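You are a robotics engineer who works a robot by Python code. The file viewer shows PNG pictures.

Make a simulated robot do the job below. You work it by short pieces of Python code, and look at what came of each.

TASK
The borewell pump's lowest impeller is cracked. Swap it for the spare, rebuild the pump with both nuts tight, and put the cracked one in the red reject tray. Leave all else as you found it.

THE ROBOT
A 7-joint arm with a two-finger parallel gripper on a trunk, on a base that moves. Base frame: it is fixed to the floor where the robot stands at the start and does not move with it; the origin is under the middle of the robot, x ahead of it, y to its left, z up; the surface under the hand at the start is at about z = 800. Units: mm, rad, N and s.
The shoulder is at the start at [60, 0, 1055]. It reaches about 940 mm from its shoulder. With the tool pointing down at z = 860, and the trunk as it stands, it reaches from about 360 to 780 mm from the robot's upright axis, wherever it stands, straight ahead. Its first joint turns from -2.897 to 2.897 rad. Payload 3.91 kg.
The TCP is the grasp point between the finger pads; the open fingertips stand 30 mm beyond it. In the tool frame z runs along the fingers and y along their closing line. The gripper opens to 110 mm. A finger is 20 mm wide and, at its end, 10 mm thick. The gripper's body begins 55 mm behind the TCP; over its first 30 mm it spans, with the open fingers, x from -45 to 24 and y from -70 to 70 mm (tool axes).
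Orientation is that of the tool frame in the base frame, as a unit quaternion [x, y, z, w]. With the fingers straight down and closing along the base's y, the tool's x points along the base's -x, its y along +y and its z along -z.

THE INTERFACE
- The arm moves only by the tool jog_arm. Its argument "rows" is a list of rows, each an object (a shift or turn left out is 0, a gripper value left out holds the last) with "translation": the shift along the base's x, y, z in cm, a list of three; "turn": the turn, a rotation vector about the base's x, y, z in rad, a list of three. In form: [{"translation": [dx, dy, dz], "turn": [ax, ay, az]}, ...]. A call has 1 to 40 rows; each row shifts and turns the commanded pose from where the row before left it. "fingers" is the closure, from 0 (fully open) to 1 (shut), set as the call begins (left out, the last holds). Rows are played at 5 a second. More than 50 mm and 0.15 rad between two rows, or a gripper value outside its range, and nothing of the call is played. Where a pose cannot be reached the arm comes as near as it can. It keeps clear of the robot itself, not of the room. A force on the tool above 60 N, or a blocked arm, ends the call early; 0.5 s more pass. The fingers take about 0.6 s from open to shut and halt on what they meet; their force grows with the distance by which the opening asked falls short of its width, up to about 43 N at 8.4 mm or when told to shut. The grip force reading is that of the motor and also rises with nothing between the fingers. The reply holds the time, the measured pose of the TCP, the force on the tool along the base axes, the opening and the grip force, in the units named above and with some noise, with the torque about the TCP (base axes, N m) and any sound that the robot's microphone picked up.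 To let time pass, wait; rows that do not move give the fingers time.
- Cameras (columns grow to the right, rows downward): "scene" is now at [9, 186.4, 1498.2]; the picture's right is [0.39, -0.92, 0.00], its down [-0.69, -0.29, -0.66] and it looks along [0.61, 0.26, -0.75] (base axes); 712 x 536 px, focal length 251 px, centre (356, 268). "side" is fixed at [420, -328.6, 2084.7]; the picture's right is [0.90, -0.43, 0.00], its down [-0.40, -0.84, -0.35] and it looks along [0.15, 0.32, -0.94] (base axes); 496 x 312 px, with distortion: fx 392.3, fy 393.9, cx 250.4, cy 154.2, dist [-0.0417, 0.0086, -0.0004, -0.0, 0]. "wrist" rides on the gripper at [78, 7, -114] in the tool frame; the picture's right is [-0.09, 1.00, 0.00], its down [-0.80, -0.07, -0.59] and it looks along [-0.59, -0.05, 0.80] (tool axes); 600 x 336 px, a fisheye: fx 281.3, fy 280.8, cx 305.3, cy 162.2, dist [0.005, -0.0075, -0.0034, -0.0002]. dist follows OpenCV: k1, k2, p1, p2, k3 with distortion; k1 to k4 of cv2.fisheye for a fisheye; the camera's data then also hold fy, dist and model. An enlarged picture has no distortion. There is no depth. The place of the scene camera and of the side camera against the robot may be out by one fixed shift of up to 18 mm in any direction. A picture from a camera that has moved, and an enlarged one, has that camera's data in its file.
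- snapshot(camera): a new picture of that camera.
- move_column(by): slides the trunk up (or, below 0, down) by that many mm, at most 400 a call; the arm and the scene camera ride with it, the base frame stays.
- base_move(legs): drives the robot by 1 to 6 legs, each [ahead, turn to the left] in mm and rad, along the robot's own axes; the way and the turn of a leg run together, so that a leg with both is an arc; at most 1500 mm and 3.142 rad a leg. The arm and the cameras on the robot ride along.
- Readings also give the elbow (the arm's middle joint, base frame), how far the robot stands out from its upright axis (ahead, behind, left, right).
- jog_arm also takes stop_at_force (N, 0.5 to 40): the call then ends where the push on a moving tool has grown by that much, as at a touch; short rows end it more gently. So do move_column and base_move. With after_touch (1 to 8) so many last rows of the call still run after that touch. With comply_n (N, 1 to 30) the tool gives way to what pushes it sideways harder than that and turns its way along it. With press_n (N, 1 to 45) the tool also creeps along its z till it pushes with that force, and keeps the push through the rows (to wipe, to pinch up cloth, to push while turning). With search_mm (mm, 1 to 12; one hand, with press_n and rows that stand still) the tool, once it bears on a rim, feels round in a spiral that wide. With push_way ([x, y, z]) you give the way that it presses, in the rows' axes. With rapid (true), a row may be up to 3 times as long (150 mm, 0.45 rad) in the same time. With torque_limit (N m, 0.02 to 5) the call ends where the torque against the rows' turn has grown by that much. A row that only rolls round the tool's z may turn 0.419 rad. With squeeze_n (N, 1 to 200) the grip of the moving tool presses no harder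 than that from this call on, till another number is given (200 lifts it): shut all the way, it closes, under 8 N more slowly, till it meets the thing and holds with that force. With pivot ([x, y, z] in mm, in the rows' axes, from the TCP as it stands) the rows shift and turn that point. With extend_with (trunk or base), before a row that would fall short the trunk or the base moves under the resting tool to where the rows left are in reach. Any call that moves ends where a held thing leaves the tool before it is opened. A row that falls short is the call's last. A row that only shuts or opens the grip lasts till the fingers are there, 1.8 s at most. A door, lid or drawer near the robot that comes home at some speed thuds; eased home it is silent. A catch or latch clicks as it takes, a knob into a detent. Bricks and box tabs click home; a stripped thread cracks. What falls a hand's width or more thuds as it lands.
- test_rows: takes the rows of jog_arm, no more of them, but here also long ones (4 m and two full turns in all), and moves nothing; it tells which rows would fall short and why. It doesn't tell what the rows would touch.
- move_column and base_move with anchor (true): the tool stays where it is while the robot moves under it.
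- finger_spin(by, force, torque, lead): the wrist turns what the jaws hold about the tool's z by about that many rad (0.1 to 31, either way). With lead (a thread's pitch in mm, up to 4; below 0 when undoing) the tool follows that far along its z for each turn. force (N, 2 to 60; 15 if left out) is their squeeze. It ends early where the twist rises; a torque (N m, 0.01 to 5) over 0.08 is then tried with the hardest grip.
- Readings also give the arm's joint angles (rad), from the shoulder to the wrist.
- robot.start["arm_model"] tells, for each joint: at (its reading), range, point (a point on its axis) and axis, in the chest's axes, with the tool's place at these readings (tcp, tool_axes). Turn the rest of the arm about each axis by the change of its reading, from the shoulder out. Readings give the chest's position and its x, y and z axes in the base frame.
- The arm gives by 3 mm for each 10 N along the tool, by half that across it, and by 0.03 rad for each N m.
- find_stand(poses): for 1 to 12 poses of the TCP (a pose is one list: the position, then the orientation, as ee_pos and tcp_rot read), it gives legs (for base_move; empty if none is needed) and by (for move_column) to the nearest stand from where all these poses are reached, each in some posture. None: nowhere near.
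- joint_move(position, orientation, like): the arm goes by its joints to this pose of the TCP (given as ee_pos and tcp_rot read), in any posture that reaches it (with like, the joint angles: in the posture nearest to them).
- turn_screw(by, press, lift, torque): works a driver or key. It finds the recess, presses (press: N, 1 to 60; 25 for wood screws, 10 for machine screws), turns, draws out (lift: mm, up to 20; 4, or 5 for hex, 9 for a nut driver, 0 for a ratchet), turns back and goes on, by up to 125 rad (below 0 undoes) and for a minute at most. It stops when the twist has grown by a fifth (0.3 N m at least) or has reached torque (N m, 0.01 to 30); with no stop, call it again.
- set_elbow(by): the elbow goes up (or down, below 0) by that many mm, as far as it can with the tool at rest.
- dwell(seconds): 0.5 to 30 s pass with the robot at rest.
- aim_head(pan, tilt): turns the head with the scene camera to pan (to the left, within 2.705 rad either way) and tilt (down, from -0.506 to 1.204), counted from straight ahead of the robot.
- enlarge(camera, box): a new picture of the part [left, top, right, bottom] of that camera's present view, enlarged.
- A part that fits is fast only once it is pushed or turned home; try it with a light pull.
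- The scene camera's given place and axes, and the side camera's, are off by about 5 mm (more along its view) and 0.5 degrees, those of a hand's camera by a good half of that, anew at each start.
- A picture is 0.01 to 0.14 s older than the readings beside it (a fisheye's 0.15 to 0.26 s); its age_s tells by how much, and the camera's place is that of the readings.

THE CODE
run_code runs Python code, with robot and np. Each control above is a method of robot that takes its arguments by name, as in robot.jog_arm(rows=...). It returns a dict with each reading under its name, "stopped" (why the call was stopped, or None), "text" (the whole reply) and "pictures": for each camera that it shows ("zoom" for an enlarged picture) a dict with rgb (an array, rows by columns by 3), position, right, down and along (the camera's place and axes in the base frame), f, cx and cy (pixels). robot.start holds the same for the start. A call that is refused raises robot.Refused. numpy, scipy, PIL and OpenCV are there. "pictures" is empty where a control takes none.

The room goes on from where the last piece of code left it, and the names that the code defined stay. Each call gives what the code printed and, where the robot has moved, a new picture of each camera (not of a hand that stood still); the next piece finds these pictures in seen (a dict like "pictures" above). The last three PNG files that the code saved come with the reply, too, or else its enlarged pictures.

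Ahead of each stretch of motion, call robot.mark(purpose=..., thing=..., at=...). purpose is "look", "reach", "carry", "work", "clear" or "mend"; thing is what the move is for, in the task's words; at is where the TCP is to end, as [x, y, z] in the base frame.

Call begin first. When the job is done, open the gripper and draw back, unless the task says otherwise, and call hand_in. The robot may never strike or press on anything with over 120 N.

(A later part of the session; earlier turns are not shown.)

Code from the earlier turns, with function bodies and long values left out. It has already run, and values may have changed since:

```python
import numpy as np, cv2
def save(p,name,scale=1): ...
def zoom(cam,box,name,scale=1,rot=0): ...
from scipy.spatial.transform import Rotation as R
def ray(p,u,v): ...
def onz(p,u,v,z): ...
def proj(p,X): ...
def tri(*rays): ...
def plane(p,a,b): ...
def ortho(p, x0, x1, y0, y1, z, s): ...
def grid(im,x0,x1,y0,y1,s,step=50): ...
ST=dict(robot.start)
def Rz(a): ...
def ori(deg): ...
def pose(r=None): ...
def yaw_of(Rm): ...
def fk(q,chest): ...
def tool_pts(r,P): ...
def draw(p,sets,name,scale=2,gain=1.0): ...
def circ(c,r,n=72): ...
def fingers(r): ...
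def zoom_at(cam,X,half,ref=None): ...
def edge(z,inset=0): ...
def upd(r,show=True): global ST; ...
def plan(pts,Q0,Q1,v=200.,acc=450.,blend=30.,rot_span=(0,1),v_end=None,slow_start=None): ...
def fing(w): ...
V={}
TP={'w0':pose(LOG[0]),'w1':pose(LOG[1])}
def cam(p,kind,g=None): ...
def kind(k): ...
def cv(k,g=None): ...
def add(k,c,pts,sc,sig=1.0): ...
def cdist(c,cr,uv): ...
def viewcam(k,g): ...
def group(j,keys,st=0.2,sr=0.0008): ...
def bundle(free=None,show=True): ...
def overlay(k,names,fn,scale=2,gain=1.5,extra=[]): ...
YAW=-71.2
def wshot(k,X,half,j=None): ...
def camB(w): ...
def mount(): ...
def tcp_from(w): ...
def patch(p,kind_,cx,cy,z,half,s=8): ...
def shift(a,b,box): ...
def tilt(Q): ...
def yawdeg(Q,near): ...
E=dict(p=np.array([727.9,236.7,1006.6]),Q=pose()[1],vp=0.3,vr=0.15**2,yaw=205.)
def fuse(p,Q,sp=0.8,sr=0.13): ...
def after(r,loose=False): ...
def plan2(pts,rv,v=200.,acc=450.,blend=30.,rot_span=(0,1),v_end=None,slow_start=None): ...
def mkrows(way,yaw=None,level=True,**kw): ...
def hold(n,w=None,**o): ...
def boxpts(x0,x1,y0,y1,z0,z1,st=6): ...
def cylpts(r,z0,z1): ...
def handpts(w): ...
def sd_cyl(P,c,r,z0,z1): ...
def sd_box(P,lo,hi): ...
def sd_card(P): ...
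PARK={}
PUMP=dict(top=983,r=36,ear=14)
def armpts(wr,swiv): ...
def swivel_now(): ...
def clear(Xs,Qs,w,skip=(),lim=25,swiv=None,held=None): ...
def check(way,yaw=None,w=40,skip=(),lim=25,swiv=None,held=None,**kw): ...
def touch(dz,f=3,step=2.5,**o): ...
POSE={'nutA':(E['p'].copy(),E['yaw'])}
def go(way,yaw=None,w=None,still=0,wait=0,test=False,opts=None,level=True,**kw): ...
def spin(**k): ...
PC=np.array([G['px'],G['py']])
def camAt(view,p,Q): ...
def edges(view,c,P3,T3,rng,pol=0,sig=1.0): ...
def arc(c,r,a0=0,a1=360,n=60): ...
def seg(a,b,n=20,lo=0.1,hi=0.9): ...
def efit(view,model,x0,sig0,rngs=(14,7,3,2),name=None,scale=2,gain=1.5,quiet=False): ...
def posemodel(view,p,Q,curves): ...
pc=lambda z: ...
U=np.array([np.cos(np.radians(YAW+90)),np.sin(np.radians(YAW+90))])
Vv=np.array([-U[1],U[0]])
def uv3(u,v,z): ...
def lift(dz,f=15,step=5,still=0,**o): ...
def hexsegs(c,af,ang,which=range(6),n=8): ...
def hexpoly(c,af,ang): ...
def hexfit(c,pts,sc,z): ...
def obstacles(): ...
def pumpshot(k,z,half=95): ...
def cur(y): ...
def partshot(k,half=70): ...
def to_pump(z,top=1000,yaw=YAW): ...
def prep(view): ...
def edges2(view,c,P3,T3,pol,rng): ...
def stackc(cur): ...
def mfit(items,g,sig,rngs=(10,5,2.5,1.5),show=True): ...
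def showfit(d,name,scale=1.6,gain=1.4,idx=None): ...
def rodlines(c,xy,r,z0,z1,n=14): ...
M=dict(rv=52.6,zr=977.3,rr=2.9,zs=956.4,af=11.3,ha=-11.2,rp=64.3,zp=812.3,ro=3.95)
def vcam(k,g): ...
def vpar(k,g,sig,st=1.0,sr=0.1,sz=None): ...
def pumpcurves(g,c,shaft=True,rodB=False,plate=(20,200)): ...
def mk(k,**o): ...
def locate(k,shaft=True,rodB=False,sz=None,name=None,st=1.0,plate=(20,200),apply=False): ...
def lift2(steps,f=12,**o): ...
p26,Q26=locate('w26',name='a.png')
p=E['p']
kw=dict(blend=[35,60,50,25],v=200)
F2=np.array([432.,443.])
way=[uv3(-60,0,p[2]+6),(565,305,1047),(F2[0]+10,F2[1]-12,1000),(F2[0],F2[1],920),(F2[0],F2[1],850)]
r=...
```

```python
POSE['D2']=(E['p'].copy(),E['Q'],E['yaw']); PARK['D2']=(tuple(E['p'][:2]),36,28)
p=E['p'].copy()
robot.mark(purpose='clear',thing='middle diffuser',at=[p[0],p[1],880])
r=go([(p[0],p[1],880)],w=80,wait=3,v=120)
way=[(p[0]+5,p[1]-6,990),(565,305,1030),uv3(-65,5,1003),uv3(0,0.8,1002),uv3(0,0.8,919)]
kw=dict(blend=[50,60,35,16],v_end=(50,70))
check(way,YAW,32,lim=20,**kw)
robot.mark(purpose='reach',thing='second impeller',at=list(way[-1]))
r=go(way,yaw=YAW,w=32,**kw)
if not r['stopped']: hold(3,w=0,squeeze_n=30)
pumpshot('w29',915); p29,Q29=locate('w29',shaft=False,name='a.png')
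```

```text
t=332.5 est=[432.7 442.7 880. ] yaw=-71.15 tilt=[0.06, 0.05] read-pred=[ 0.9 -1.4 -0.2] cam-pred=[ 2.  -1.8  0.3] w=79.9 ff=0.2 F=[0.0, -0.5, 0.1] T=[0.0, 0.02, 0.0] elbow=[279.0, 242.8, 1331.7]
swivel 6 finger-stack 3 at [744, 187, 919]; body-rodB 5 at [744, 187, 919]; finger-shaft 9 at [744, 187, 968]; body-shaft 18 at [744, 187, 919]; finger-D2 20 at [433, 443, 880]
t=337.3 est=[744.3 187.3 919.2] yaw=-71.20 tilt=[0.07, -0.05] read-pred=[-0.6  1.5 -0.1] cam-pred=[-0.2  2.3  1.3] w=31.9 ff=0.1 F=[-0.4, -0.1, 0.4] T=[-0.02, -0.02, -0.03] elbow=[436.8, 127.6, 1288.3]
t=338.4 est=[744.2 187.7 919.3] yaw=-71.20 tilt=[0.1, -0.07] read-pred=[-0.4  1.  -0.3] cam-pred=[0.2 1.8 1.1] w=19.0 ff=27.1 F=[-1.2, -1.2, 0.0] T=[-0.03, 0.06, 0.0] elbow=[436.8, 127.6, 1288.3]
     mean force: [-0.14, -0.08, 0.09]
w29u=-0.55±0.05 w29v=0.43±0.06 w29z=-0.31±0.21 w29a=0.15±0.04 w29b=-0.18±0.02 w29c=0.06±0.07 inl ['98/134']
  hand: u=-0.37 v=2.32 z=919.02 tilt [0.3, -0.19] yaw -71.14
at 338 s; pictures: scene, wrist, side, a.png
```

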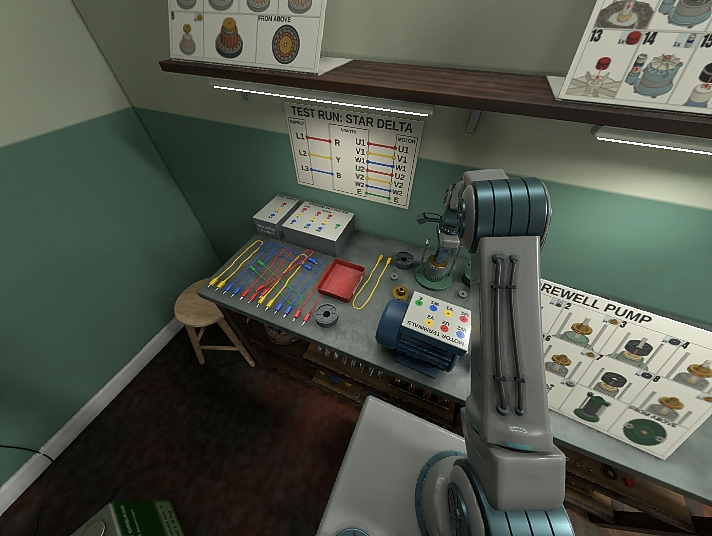

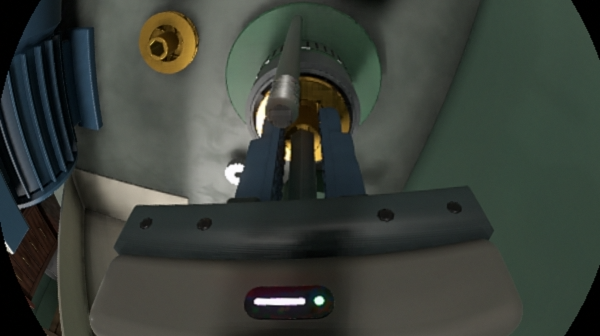

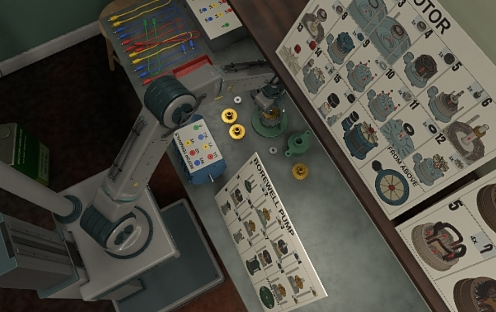

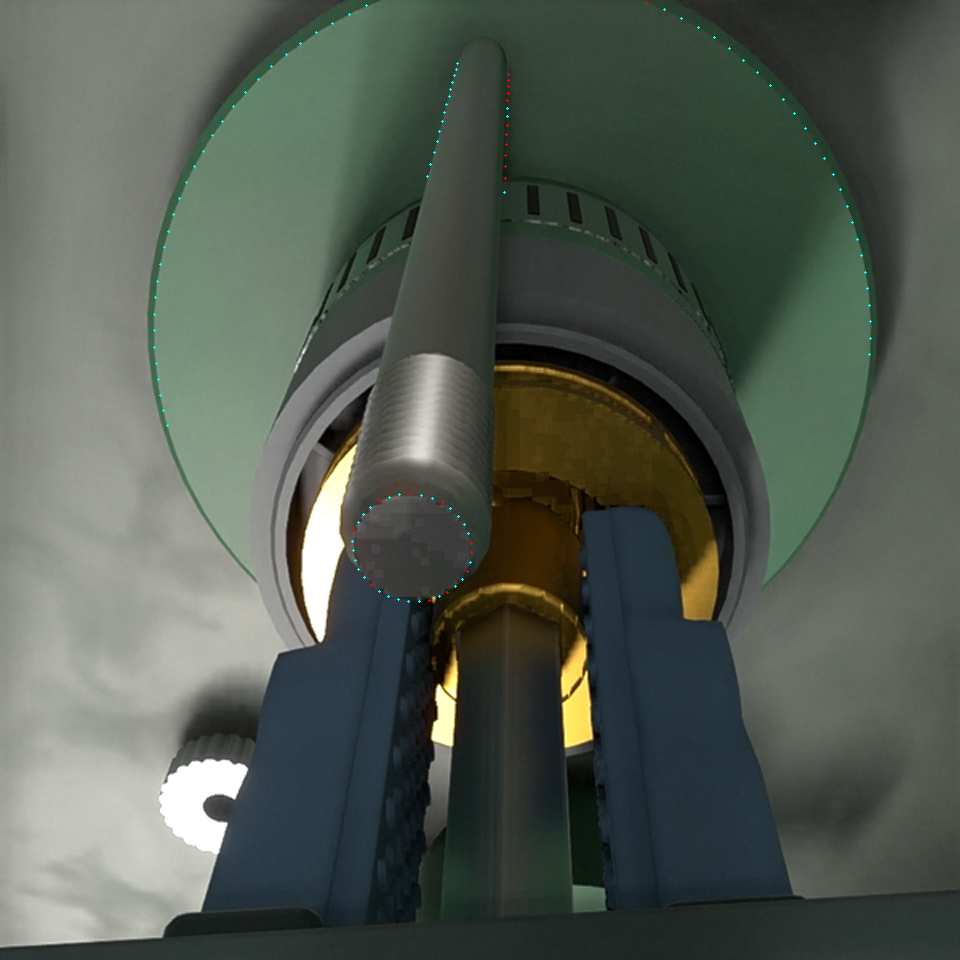

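```python
POSE['I2_on']=(p29,Q29,E['yaw'])
L1=np.array([623.,130.])
robot.mark(purpose='carry',thing='second impeller',at=[L1[0],L1[1],842])
r=lift2([1,2,3,3,4]+[5]*15+[3,1])
pumpshot('w30',950); overlay('w30',[],'a.png',1.3,1.3)
PUMP.update(top=879)
if not r['stopped']:
    p30,Q30=locate('w30',shaft=False,rodB=True,sz=2)
    p=E['p']
    way=[uv3(-70,0,p[2]+2),(L1[0]+8,L1[1]+4,950),(L1[0],L1[1],900),(L1[0],L1[1],848)]
    kw=dict(blend=[35,40,25],v=180)
    check(way,YAW,20,lim=25,held=(28,13,26),**kw)
    r=go(way,yaw=YAW,**kw)
    if not r['stopped']: r=touch(12,2)
    partshot('w31'); overlay('w31',[],'a.png',1.3,1.5)
    V['s31']=zoom_at('side',[745,186,900],42); overlay('s31',[],'b.png',2.4,1.6)
    V['c31']=zoom_at('scene',[745,186,900],59); overlay('c31',[],'c.png',1.6,1.6)
```

```text
t=343.3 est=[ 744.2  187.3 1011.2] yaw=-71.20 tilt=[0.12, -0.09] read-pred=[ 0.3 -1.1  0.1] cam-pred=[-0.7 -1.9 -0.7] w=19.0 ff=27.0 F=[-0.5, 0.9, -1.3] T=[-0.04, -0.02, 0.03] elbow=[415.3, 120.8, 1318.6]
w30u=-0.63±0.10 w30v=-1.27±0.08 w30z=-1.33±0.37 w30a=0.01±0.03 w30b=-0.14±0.03 w30c=0.04±0.08 inl ['121/158']
  hand: u=-0.63 v=0.29 z=1009.92 tilt [0.18, -0.22] yaw -71.16
swivel 10 held-I3 12 at [623, 130, 848]; held-shaft 13 at [710, 175, 1012]; held-rodA 19 at [744, 187, 1011]; held-rodB 22 at [744, 187, 1011]; body-motor 23 at [623, 130, 858]
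t=345.5 est=[622.6 129.9 848.1] yaw=-71.19 tilt=[0.06, -0.02] read-pred=[-0.9 -0.3  0.8] cam-pred=[-1.9 -0.2 -0.3] w=19.0 ff=26.9 F=[-0.2, -1.5, -1.0] T=[0.0, -0.02, 0.01] elbow=[407.4, 114.5, 1330.9]
t=347.0 est=[622.9 130.2 842. ] yaw=-71.17 tilt=[0.16, -0.1] read-pred=[ 1.6 -0.1  7. ] cam-pred=[-1.   0.7  4.9] w=19.0 ff=27.0 F=[0.1, 0.8, 0.5] T=[0.0, 0.01, -0.02] elbow=[409.5, 110.7, 1324.9]
     stopped in row 5: the force on the tool changed by as much as was asked; the commanded pose now lies on the row's line, as far along as the tool got
at 347 s; pictures: scene, wrist, side, a.png, b.png, c.png
```

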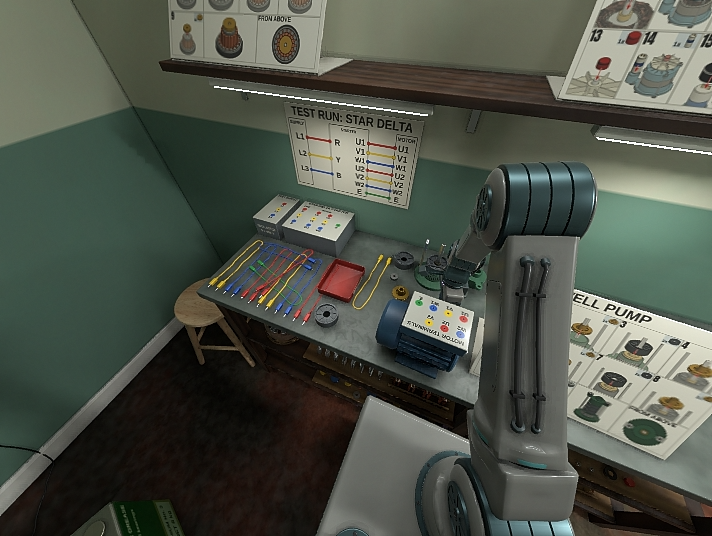

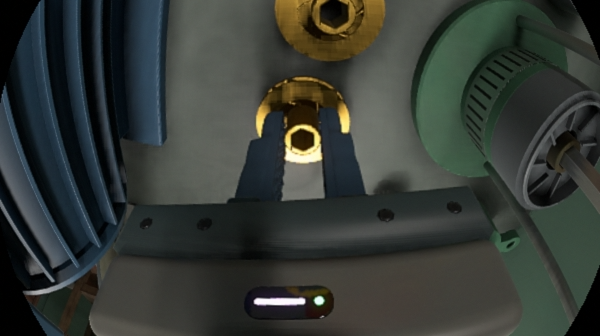

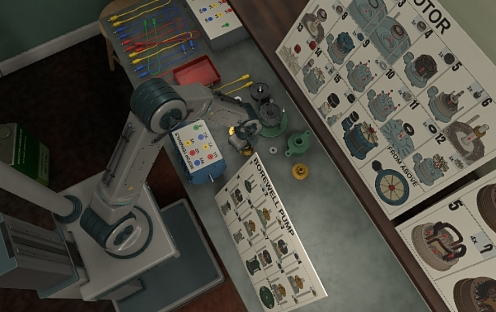

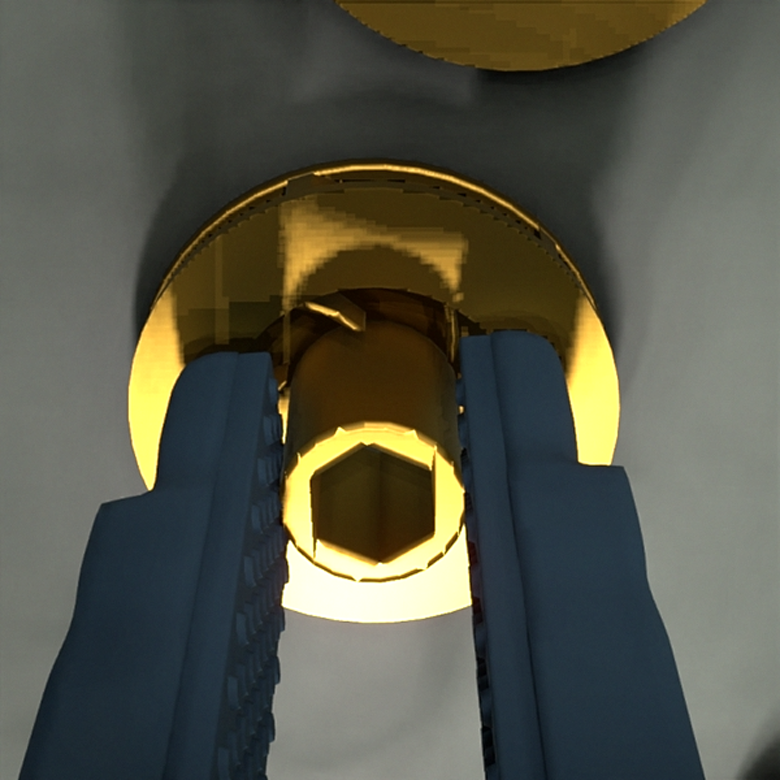

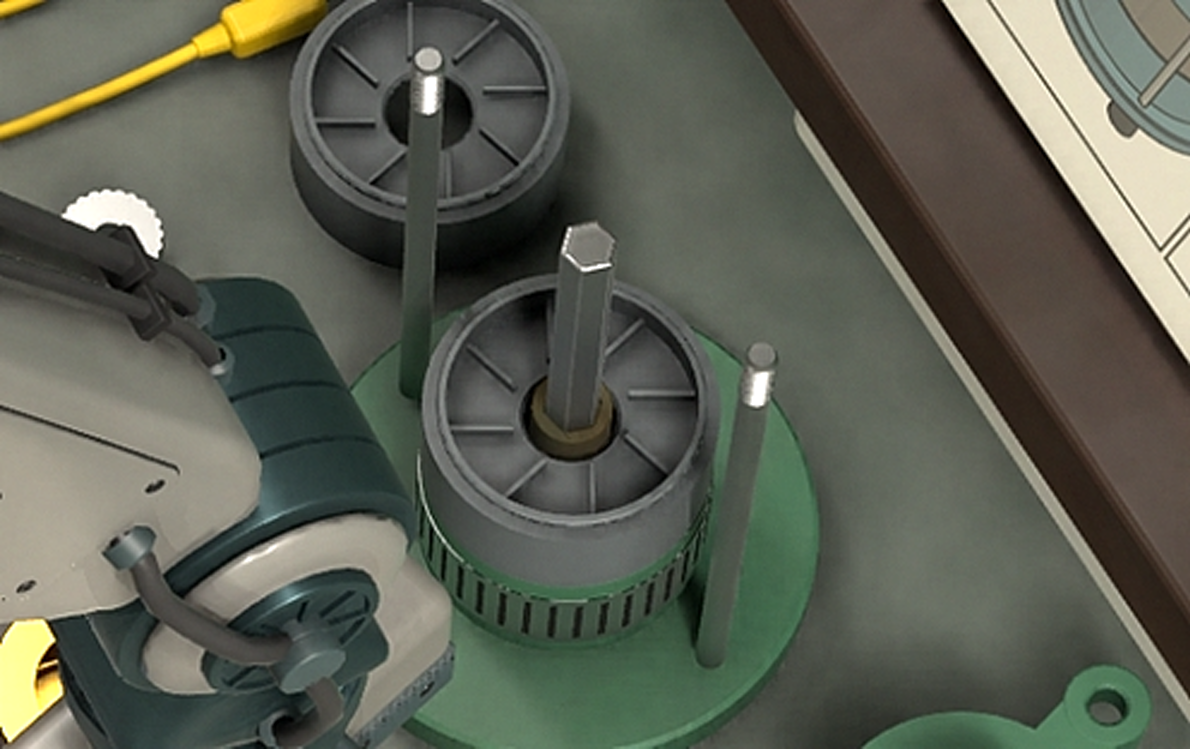

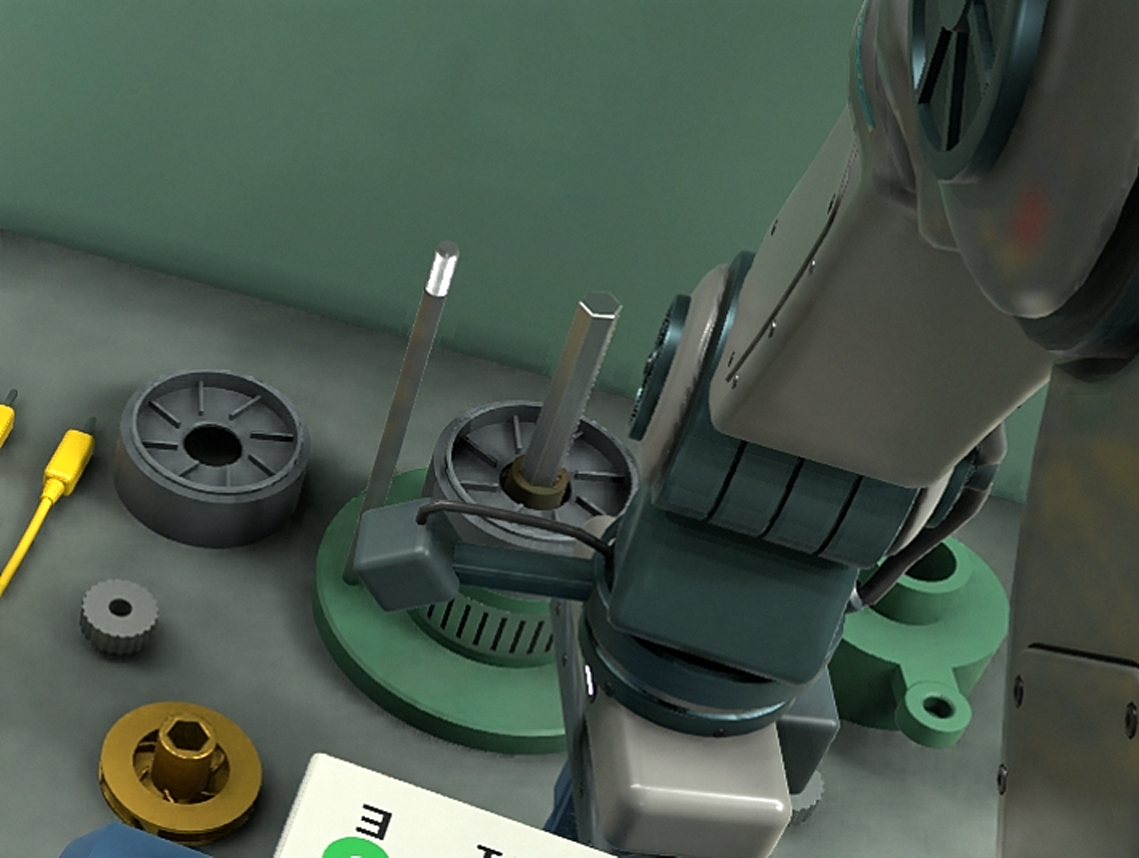

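```python
POSE['I2']=(E['p'].copy(),E['Q'],E['yaw']); PARK['I2']=(tuple(E['p'][:2]),28,8); PARK['I2h']=(tuple(E['p'][:2]),10,26)
Q00=ori(YAW)
def xf(cur,c,Rm): return [(Rm.apply(a[0])+c,Rm.apply(a[1]))+tuple(a[2:]) for a in cur]
IM=dict(ird=27.9,ihd=8.0,ihh=25.2,irh=9.8,iaf=12.5,irb=28.0,ihb=1.0,ire=16.9)
def impcurves(g,k,gripped=True):
    O=(0,0,0); z=lambda h:(0,0,h); a0=YAW+180   # a0: towards the camera
    if gripped:
        cur=[arc(z(g['ihd']),g['ird'],a0+62,a0+100,16),arc(z(g['ihd']),g['ird'],a0-100,a0-62,16),arc(z(g['ihd']),g['ird'],a0+162,a0+198,20),arc(z(g['ihb']),g['irb'],a0-45,a0+45,24),
             arc(z(g['ihh']),g['irh'],a0-60,a0+60,20)]
    else:
        cur=[arc(z(g['ihd']),g['ird'],a0+62,a0+298,70),arc(z(g['ihb']),g['irb'],a0-45,a0+45,24),arc(z(g['ihh']),g['irh'],a0-60,a0+60,20)]
    cur+=[s+(-1,) for s in hexsegs(z(g['ihh']),g['iaf'],-11.3)]
    Rm=R.from_rotvec(np.radians(np.r_[g[k+'A']*U+g[k+'B']*Vv,g[k+'C']]))
    c=np.r_[g[k+'U']*U+g[k+'V']*Vv,g[k+'Z']]
    return xf(cur,c,Rm)
def hpar(k,g,sig,z0,sr=0.5,st=1.5,sc=3):
    for a in 'UVZABC': g[k+a]=0.; sig[k+a]=sr if a in 'AB' else (sc if a=='C' else st)
    g[k+'Z']=z0
def himp(k,gripped=True): return (V[k],lambda g:(camAt(V[k],np.zeros(3),Q00),impcurves(g,k,gripped)))
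g=dict(IM); sig=dict(ihd=0.5,ihh=0.7,irh=0.3,iaf=0.3,ihb=1)
for k,z0 in (('w17',-41),('w25',-39),('w31',-42)): hpar(k,g,sig,z0)
d=mfit([himp(k) for k in ('w17','w25','w31')],g,sig); showfit(d,'a.png',1.0,1.2)
IM.update({k:d[k] for k in ('ihd','ihh','irh','iaf','ihb')})
```

```text
ihd=7.87±0.35 ihh=24.53±0.36 irh=9.61±0.04 iaf=13.17±0.04 ihb=1.64±0.37 w17U=0.01±0.03 w17V=-1.48±0.07 w17Z=-42.19±0.36 w17A=0.17±0.18 w17B=-0.18±0.12 w17C=0.21±0.83 w25U=-0.02±0.03 w25V=-1.35±0.07 w25Z=-40.20±0.36 w25A=0.19±0.18 w25B=-0.18±0.12 w25C=0.20±0.86 w31U=-0.06±0.03 w31V=-3.08±0.07 w31Z=-42.41±0.36 w31A=-0.22±0.18 w31B=0.07±0.11 w31C=0.20±0.84 inl ['104/144', '103/144', '108/144']
at 347 s; pictures: a.png
```

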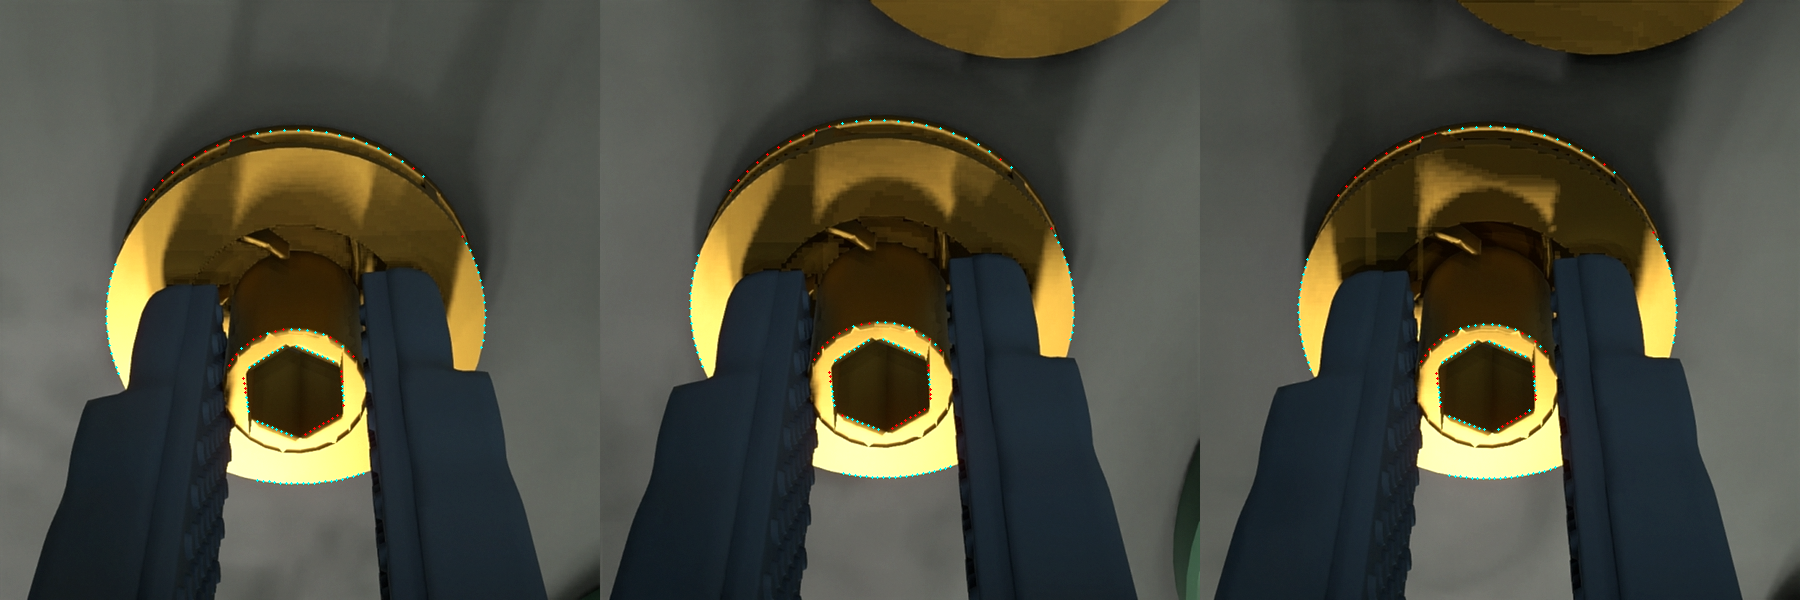

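```python
way=to_pump(925); way[-1]=uv3(0,1.8,925); way[-2]=uv3(0,1.8,1000)
kw=dict(blend=[30,45,16],slow_start=(15,80),v_end=(35,70))
check(way,YAW,80,lim=15,**kw)
robot.mark(purpose='reach',thing='lowest diffuser',at=list(uv3(0,1.8,902.5)))
r=go(way,yaw=YAW,w=80,wait=3,**kw)
pumpshot('w32',905); p32,Q32=locate('w32',shaft=False,sz=4,name='a.png')
```

```text
swivel 8 body-rodB 8 at [744, 188, 925]; finger-I2 12 at [623, 130, 842]; finger-shaft 14 at [711, 174, 1000]
t=351.2 est=[743.9 187.2 924.3] yaw=-71.21 tilt=[0.07, -0.01] read-pred=[-0.2 -1.  -0.7] cam-pred=[-0.8 -0.2 -2.1] w=80.1 ff=0.0 F=[0.4, -0.1, -1.2] T=[0.01, 0.03, 0.0] elbow=[434.3, 130.7, 1290.3]
w32u=-0.80±0.06 w32v=0.06±0.07 w32z=-0.53±0.21 w32a=0.04±0.04 w32b=0.01±0.03 w32c=0.05±0.07 inl ['94/134']
  hand: u=-1.13 v=1.66 z=923.79 tilt [0.1, 0.01] yaw -71.16
at 351 s; pictures: scene, wrist, side, a.png
```

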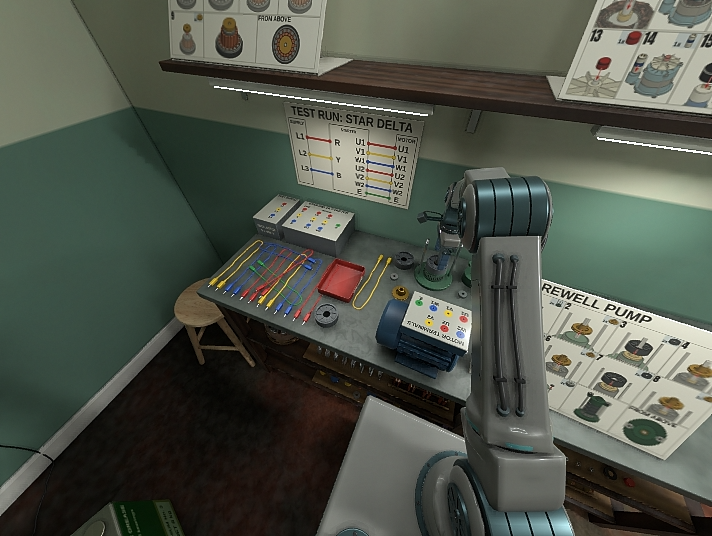

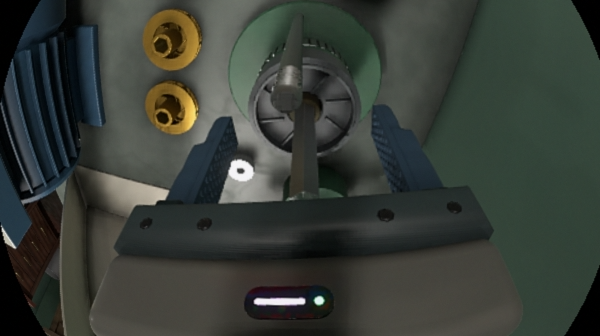

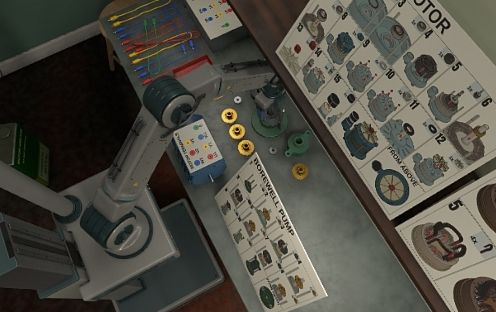

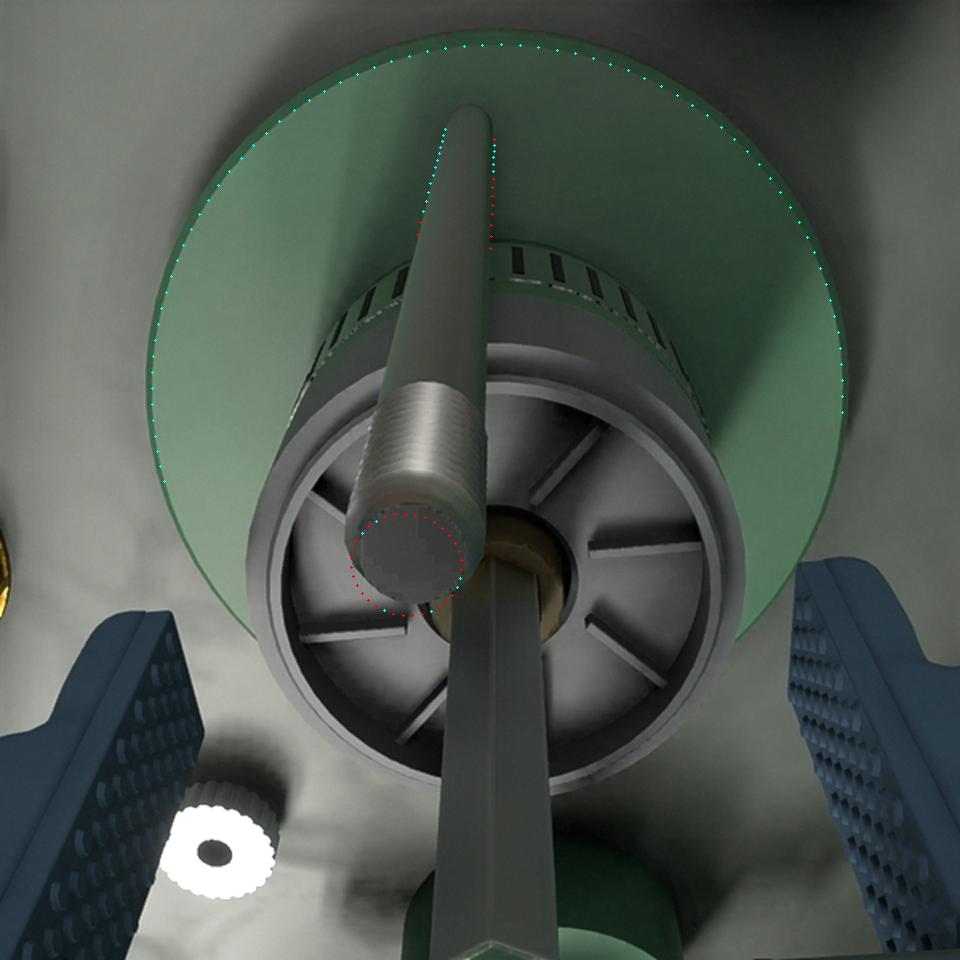

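```python
M.update(zth=959.3,rth=4.0,zsb=850.3,rsb=36.15)
def pumpcurves(g,c,shaft=True,rodB=False,plate=(20,200),shl=None,sb=True):
    A=PC+Vv*g['rv']; Bq=PC-Vv*g['rv']; a0=YAW+180
    cur=[arc((*A,g['zr']),g['rr'],n=40),arc((*PC,g['zp']),g['rp'],*plate,70)+(1,)]+rodlines(c,A,g['ro'],822,950,20)
    cur+=[arc((*A,g['zth']),g['rth'],a0-75,a0+50,24)]
    if sb: cur+=[arc((*PC,g['zsb']),g['rsb'],a0-55,a0-3,16),arc((*PC,g['zsb']),g['rsb'],a0+24,a0+60,10)]
    if shaft: cur+=hexsegs((*PC,g['zs']),g['af'],g['ha'])
    if rodB: cur+=[arc((*Bq,g['zr']),g['rr'],n=24)]
    return cur
def locate(k,name=None,zs=(0,),st=1.2,quiet=False,**o):
    best=None
    for z in zs:
        g=dict(M); sig={}; vpar(k,g,sig,st=st,sz=2.0); g[k+'z']=z
        d=mfit([mk(k,**o)],g,sig,show=False); n=int(d['_pts'][0][2].sum())
        if best is None or n>best[0]: best=(n,d)
    n,d=best
    p=TP[k][0]+np.r_[d[k+'u']*U+d[k+'v']*Vv,d[k+'z']]; Q=R.from_rotvec(np.radians(np.r_[d[k+'a']*U+d[k+'b']*Vv,d[k+'c']]))*TP[k][1]
    if not quiet: print(k,'hand: u=%.2f v=%.2f z=%.2f'%((p[:2]-PC)@U,(p[:2]-PC)@Vv,p[2]),'tilt',np.round(tilt(Q),2).tolist(),'yaw %.2f'%yawdeg(Q,YAW),'inl',n,'/',len(d['_pts'][0][2]))
    if name: showfit(d,name)
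    return p,Q
# joint calibration of the added features
g=dict(M); sig=dict(zs=0.5,af=0.3,rp=0.5,zp=0.7,rr=0.1,ro=0.15,zth=2,rth=0.15,zsb=0.7,rsb=0.2,rv=0.3)
opt={'w15':{},'w18':{},'w21':{},'w23':{},'w26':dict(shaft=False),'w29':dict(shaft=False),'w24':dict(shaft=False,rodB=True),'w30':dict(shaft=False,rodB=True),'w16':dict(shaft=False)}
for k in opt: vpar(k,g,sig,sz=1.5)
d=mfit([mk(k,**o) for k,o in opt.items()],g,sig,show=False)
print({k:round(d[k],2) for k in sig if k in M})
for k in opt:
    p=TP[k][0]; print(k,'u=%.2f v=%.2f z=%.2f'%((p[:2]-PC)@U+d[k+'u'],(p[:2]-PC)@Vv+d[k+'v'],p[2]+d[k+'z']),'dz=%.2f'%d[k+'z'],np.round([d[k+'a'],d[k+'b'],d[k+'c']],2).tolist())
print([f"{int(o.sum())}/{len(o)}" for _,_,o in d['_pts']])
M.update({k:d[k] for k in sig if k in M}); showfit(d,'b.png',1.3,1.5,idx=(5,7))
p32,Q32=locate('w32',shaft=False,zs=(0,2,4,6),name='a.png')
```

```text
{'zs': np.float64(957.13), 'af': np.float64(11.42), 'rp': np.float64(63.94), 'zp': np.float64(813.04), 'rr': np.float64(2.89), 'ro': np.float64(3.74), 'zth': np.float64(960.38), 'rth': np.float64(3.9), 'zsb': np.float64(848.79), 'rsb': np.float64(36.98), 'rv': np.float64(52.5)}
w15 u=0.14 v=0.76 z=970.66 dz=0.22 [-0.15, -0.02, -0.09]
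w18 u=0.06 v=-0.17 z=939.93 dz=-0.49 [-0.09, -0.23, -0.03]
w21 u=-0.34 v=-0.74 z=944.36 dz=0.25 [-0.0, -0.11, -0.11]
w23 u=-0.48 v=0.84 z=942.62 dz=-0.48 [-0.26, -0.23, -0.04]
w26 u=-0.47 v=0.16 z=921.14 dz=0.09 [-0.13, -0.1, -0.13]
w29 u=-0.42 v=2.28 z=919.42 dz=0.09 [0.07, -0.21, -0.1]
w24 u=-0.40 v=1.08 z=1008.28 dz=-1.95 [-0.27, -0.2, 0.01]
w30 u=-0.67 v=0.26 z=1010.20 dz=-1.05 [-0.04, -0.15, -0.03]
w16 u=0.49 v=-0.32 z=1005.33 dz=-3.31 [-0.21, 0.01, -0.09]
['194/248', '166/248', '174/248', '188/248', '150/200', '140/200', '164/224', '165/224', '169/200']
w32 hand: u=-1.40 v=1.34 z=924.59 tilt [0.2, -0.1] yaw -71.29 inl 157 / 200
at 351 s; pictures: b.png, a.png
```

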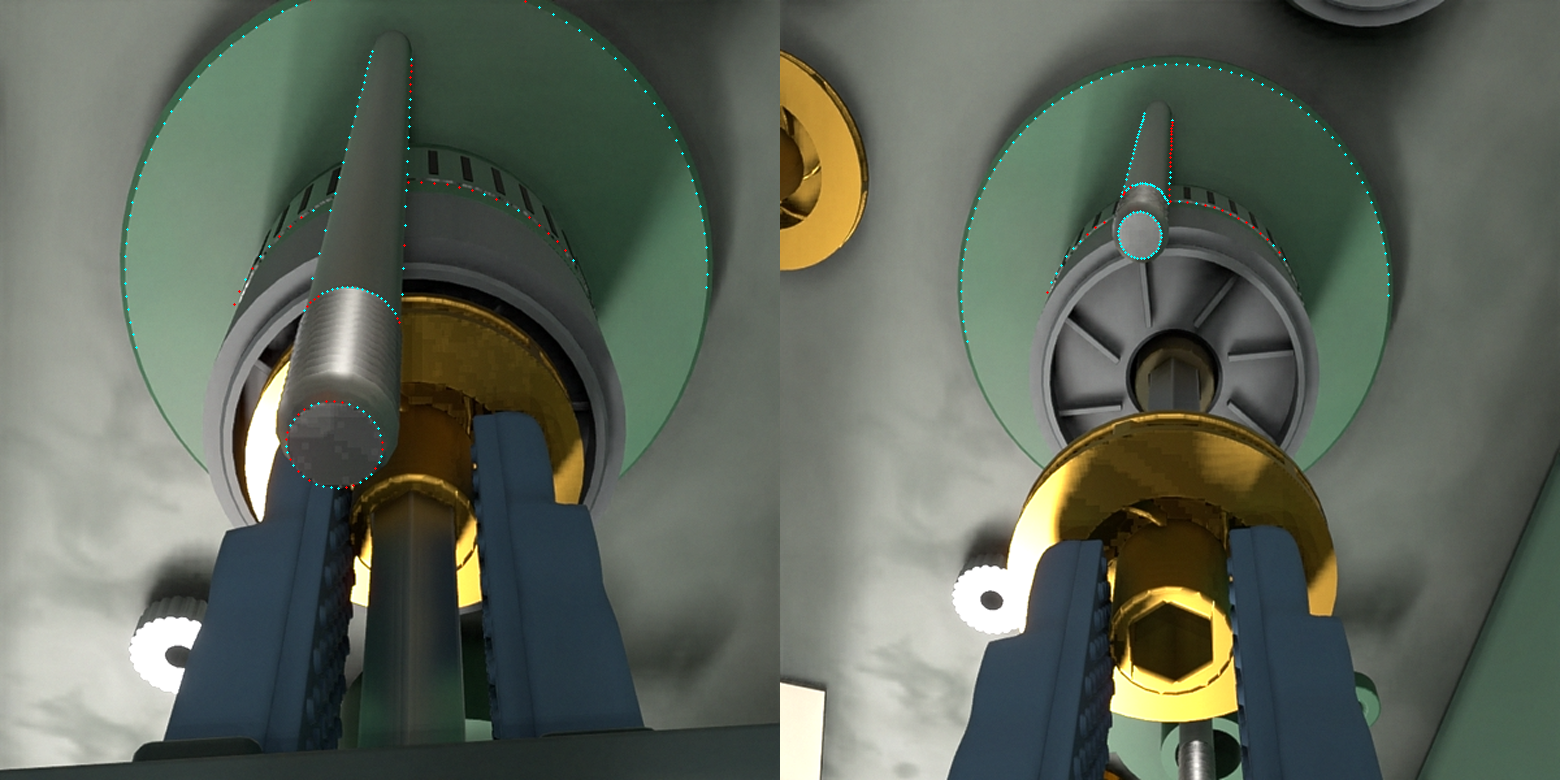

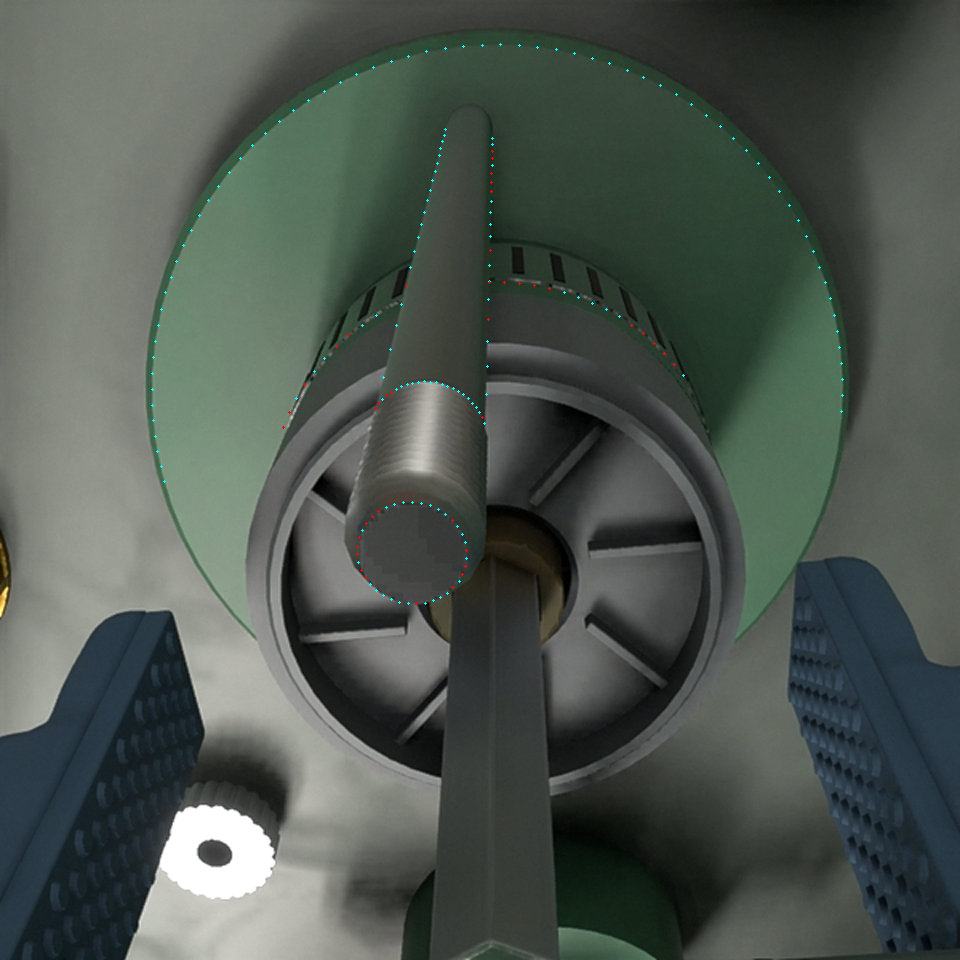

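```python
def step(dlist,f=None,still=0,**o):
    """dlist: rows of (du,dv,dz) in mm"""
    rows=[{'translation':[float(a) for a in np.r_[d[0]*U+d[1]*Vv,d[2]]/10]} for d in dlist]+[{'translation':[0,0,0]}]*still
    if f: o['stop_at_force']=f
    if 'w' in o: o['fingers']=fing(o.pop('w'))
    r=robot.jog_arm(rows=rows,**o); s=np.sum(dlist,0); E['p']=E['p']+np.r_[s[0]*U+s[1]*Vv,s[2]]; E['vp']+=0.03
    pk=E['p'].copy(); Qk=E['Q']; vr=E['vr']; after(r,loose=any(k in o for k in ('comply_n','press_n')))
    if r['stopped'] and 'press_n' not in o:
        E['p'][:2]=0.6*pk[:2]+0.4*E['p'][:2]; E['Q']=Qk; E['vr']=vr+0.001; E['yaw']=yawdeg(Qk,E['yaw']); E['vp']=0.25
    return r
def setE(p,Q=None,vp=0.05):
    E['p']=np.array(p,float); E['vp']=vp
setE(p32)
r=step([(0.6,0.2,-4),(0.4,0.1,-5),(0,0,-5),(0,0,-3.5),(0,0,-2),(0,0,-1.4),(0,0,-1.0)],f=2.5)
pumpshot('w33',895); p33,Q33=locate('w33',shaft=False,zs=(0,1.5),name='a.png')
V['s33']=zoom_at('side',[752,165,950],42); overlay('s33',[],'b.png',2.4,1.6)
V['c33']=zoom_at('scene',[745,186,910],59); overlay('c33',[],'c.png',1.6,1.6)
```

```text
t=352.8 est=[744.  187.5 902.9] yaw=-71.20 tilt=[0.1, -0.01] read-pred=[1.6 0.6 1.9] cam-pred=[0.5 1.5 0.7] w=80.1 ff=0.1 F=[0.6, 0.2, 1.4] T=[0.01, 0.02, 0.0] elbow=[442.4, 132.7, 1280.6]
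w33 hand: u=0.31 v=2.08 z=904.61 tilt [0.24, -0.18] yaw -71.31 inl 151 / 200
at 353 s; pictures: scene, wrist, side, a.png, b.png, c.png
```

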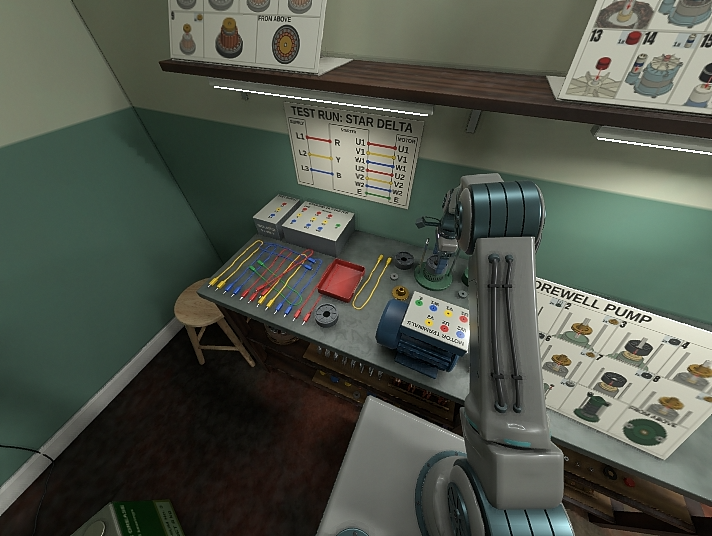

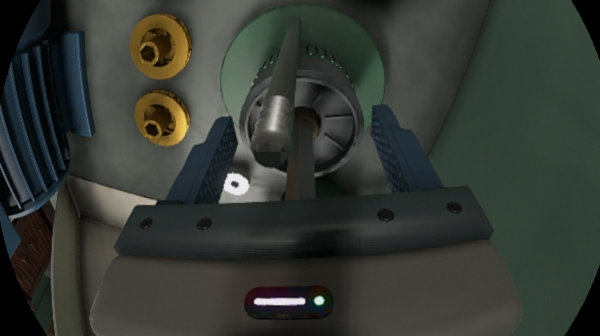

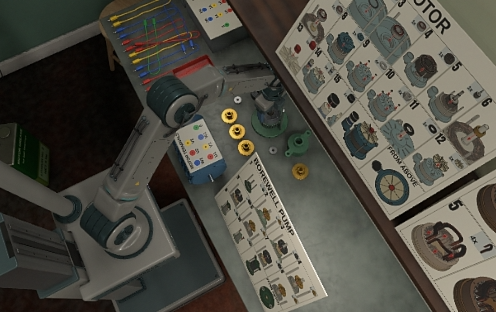

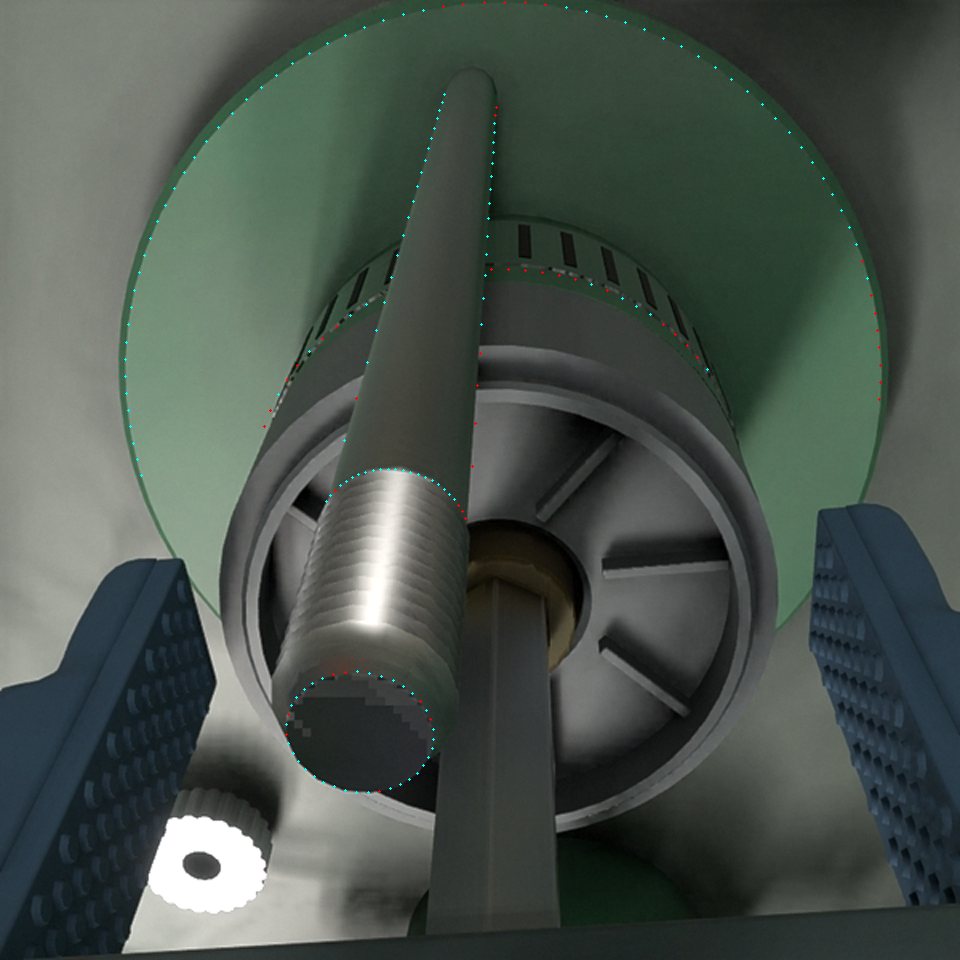

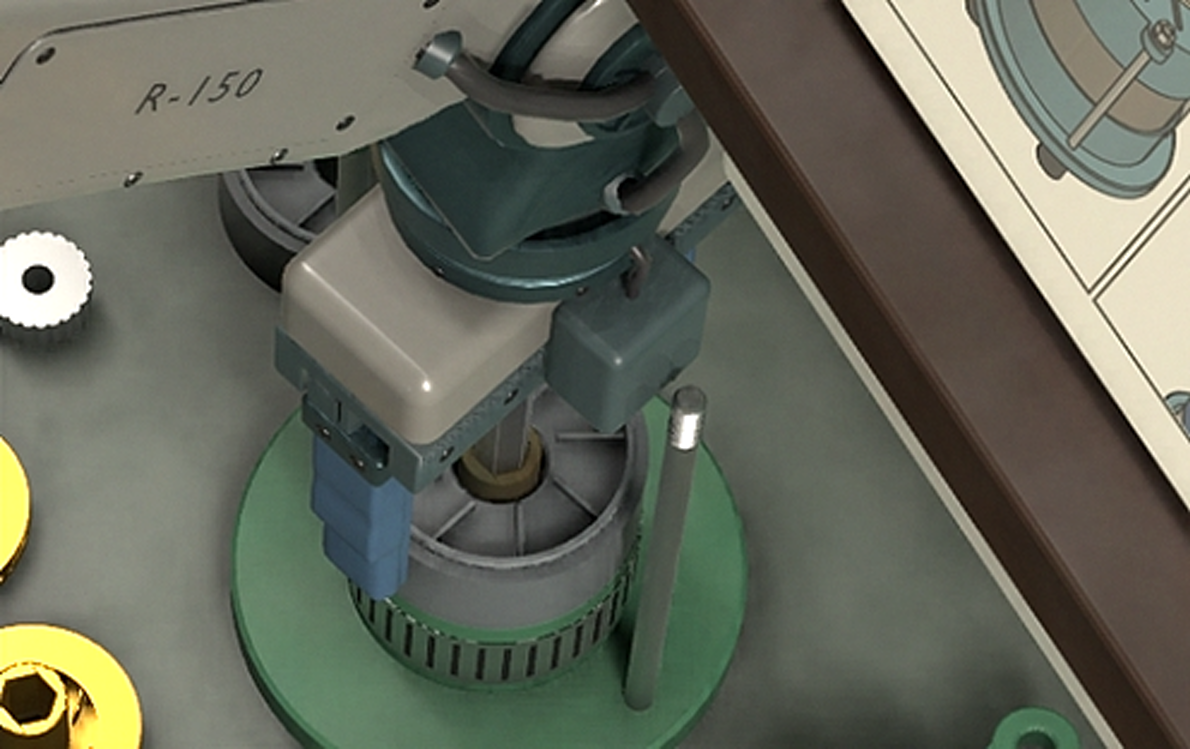

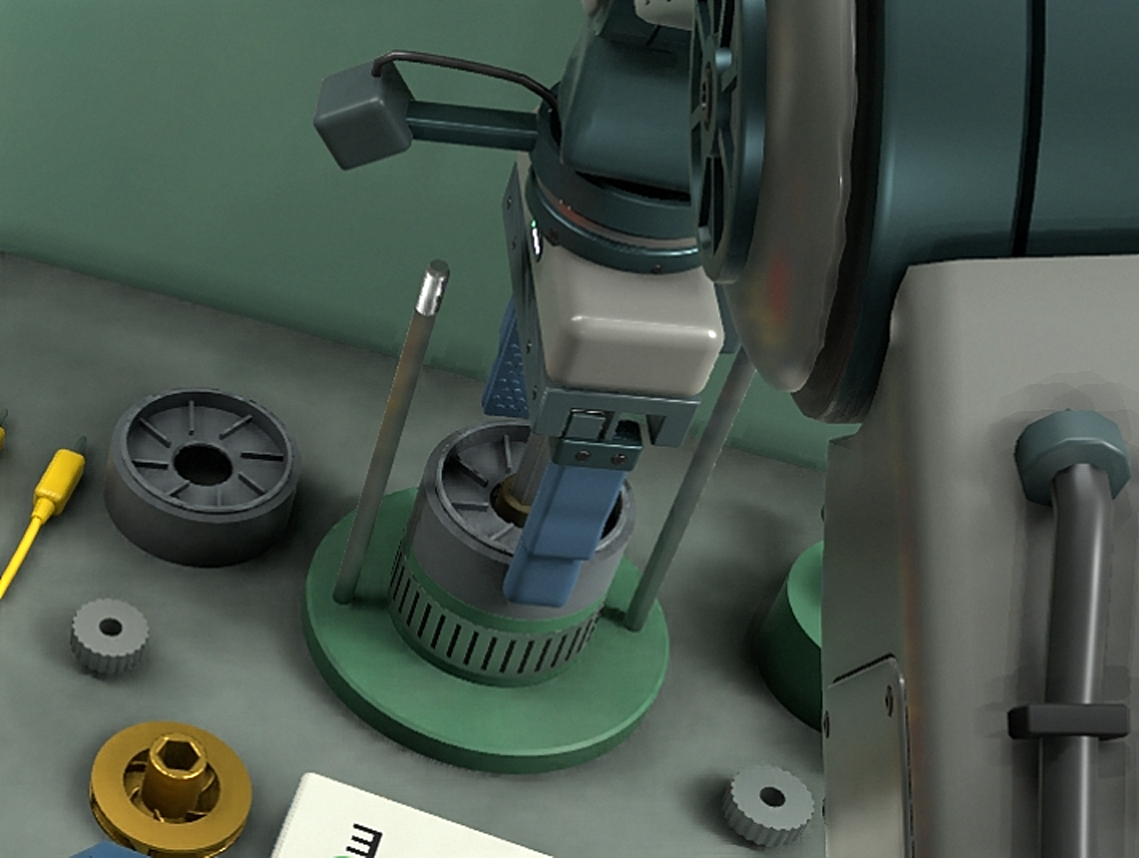

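```python
setE(p33-[0,0,0.5])
r=step([(-0.3,0,-1.0),(-0.2,0,-1.0)]+[(0,0,-1.0)]*8,f=2.5)
pumpshot('w34',895); p34,Q34=locate('w34',shaft=False,zs=(0,1.5,-1.5),name='a.png')
```

```text
t=353.8 est=[744.8 188.5 904. ] yaw=-71.15 tilt=[0.21, 0.02] read-pred=[ 1.6  0.4 10.5] cam-pred=[0.4 1.2 9.2] w=80.1 ff=0.0 F=[-0.5, 0.3, 0.5] T=[-0.01, 0.02, 0.0] elbow=[442.4, 132.7, 1280.6]
     stopped in row 2: the force on the tool changed by as much as was asked; the commanded pose now lies on the row's line, as far along as the tool got
w34 hand: u=0.47 v=2.17 z=904.20 tilt [0.21, -0.15] yaw -71.30 inl 144 / 200
at 354 s; pictures: scene, wrist, side, a.png
```

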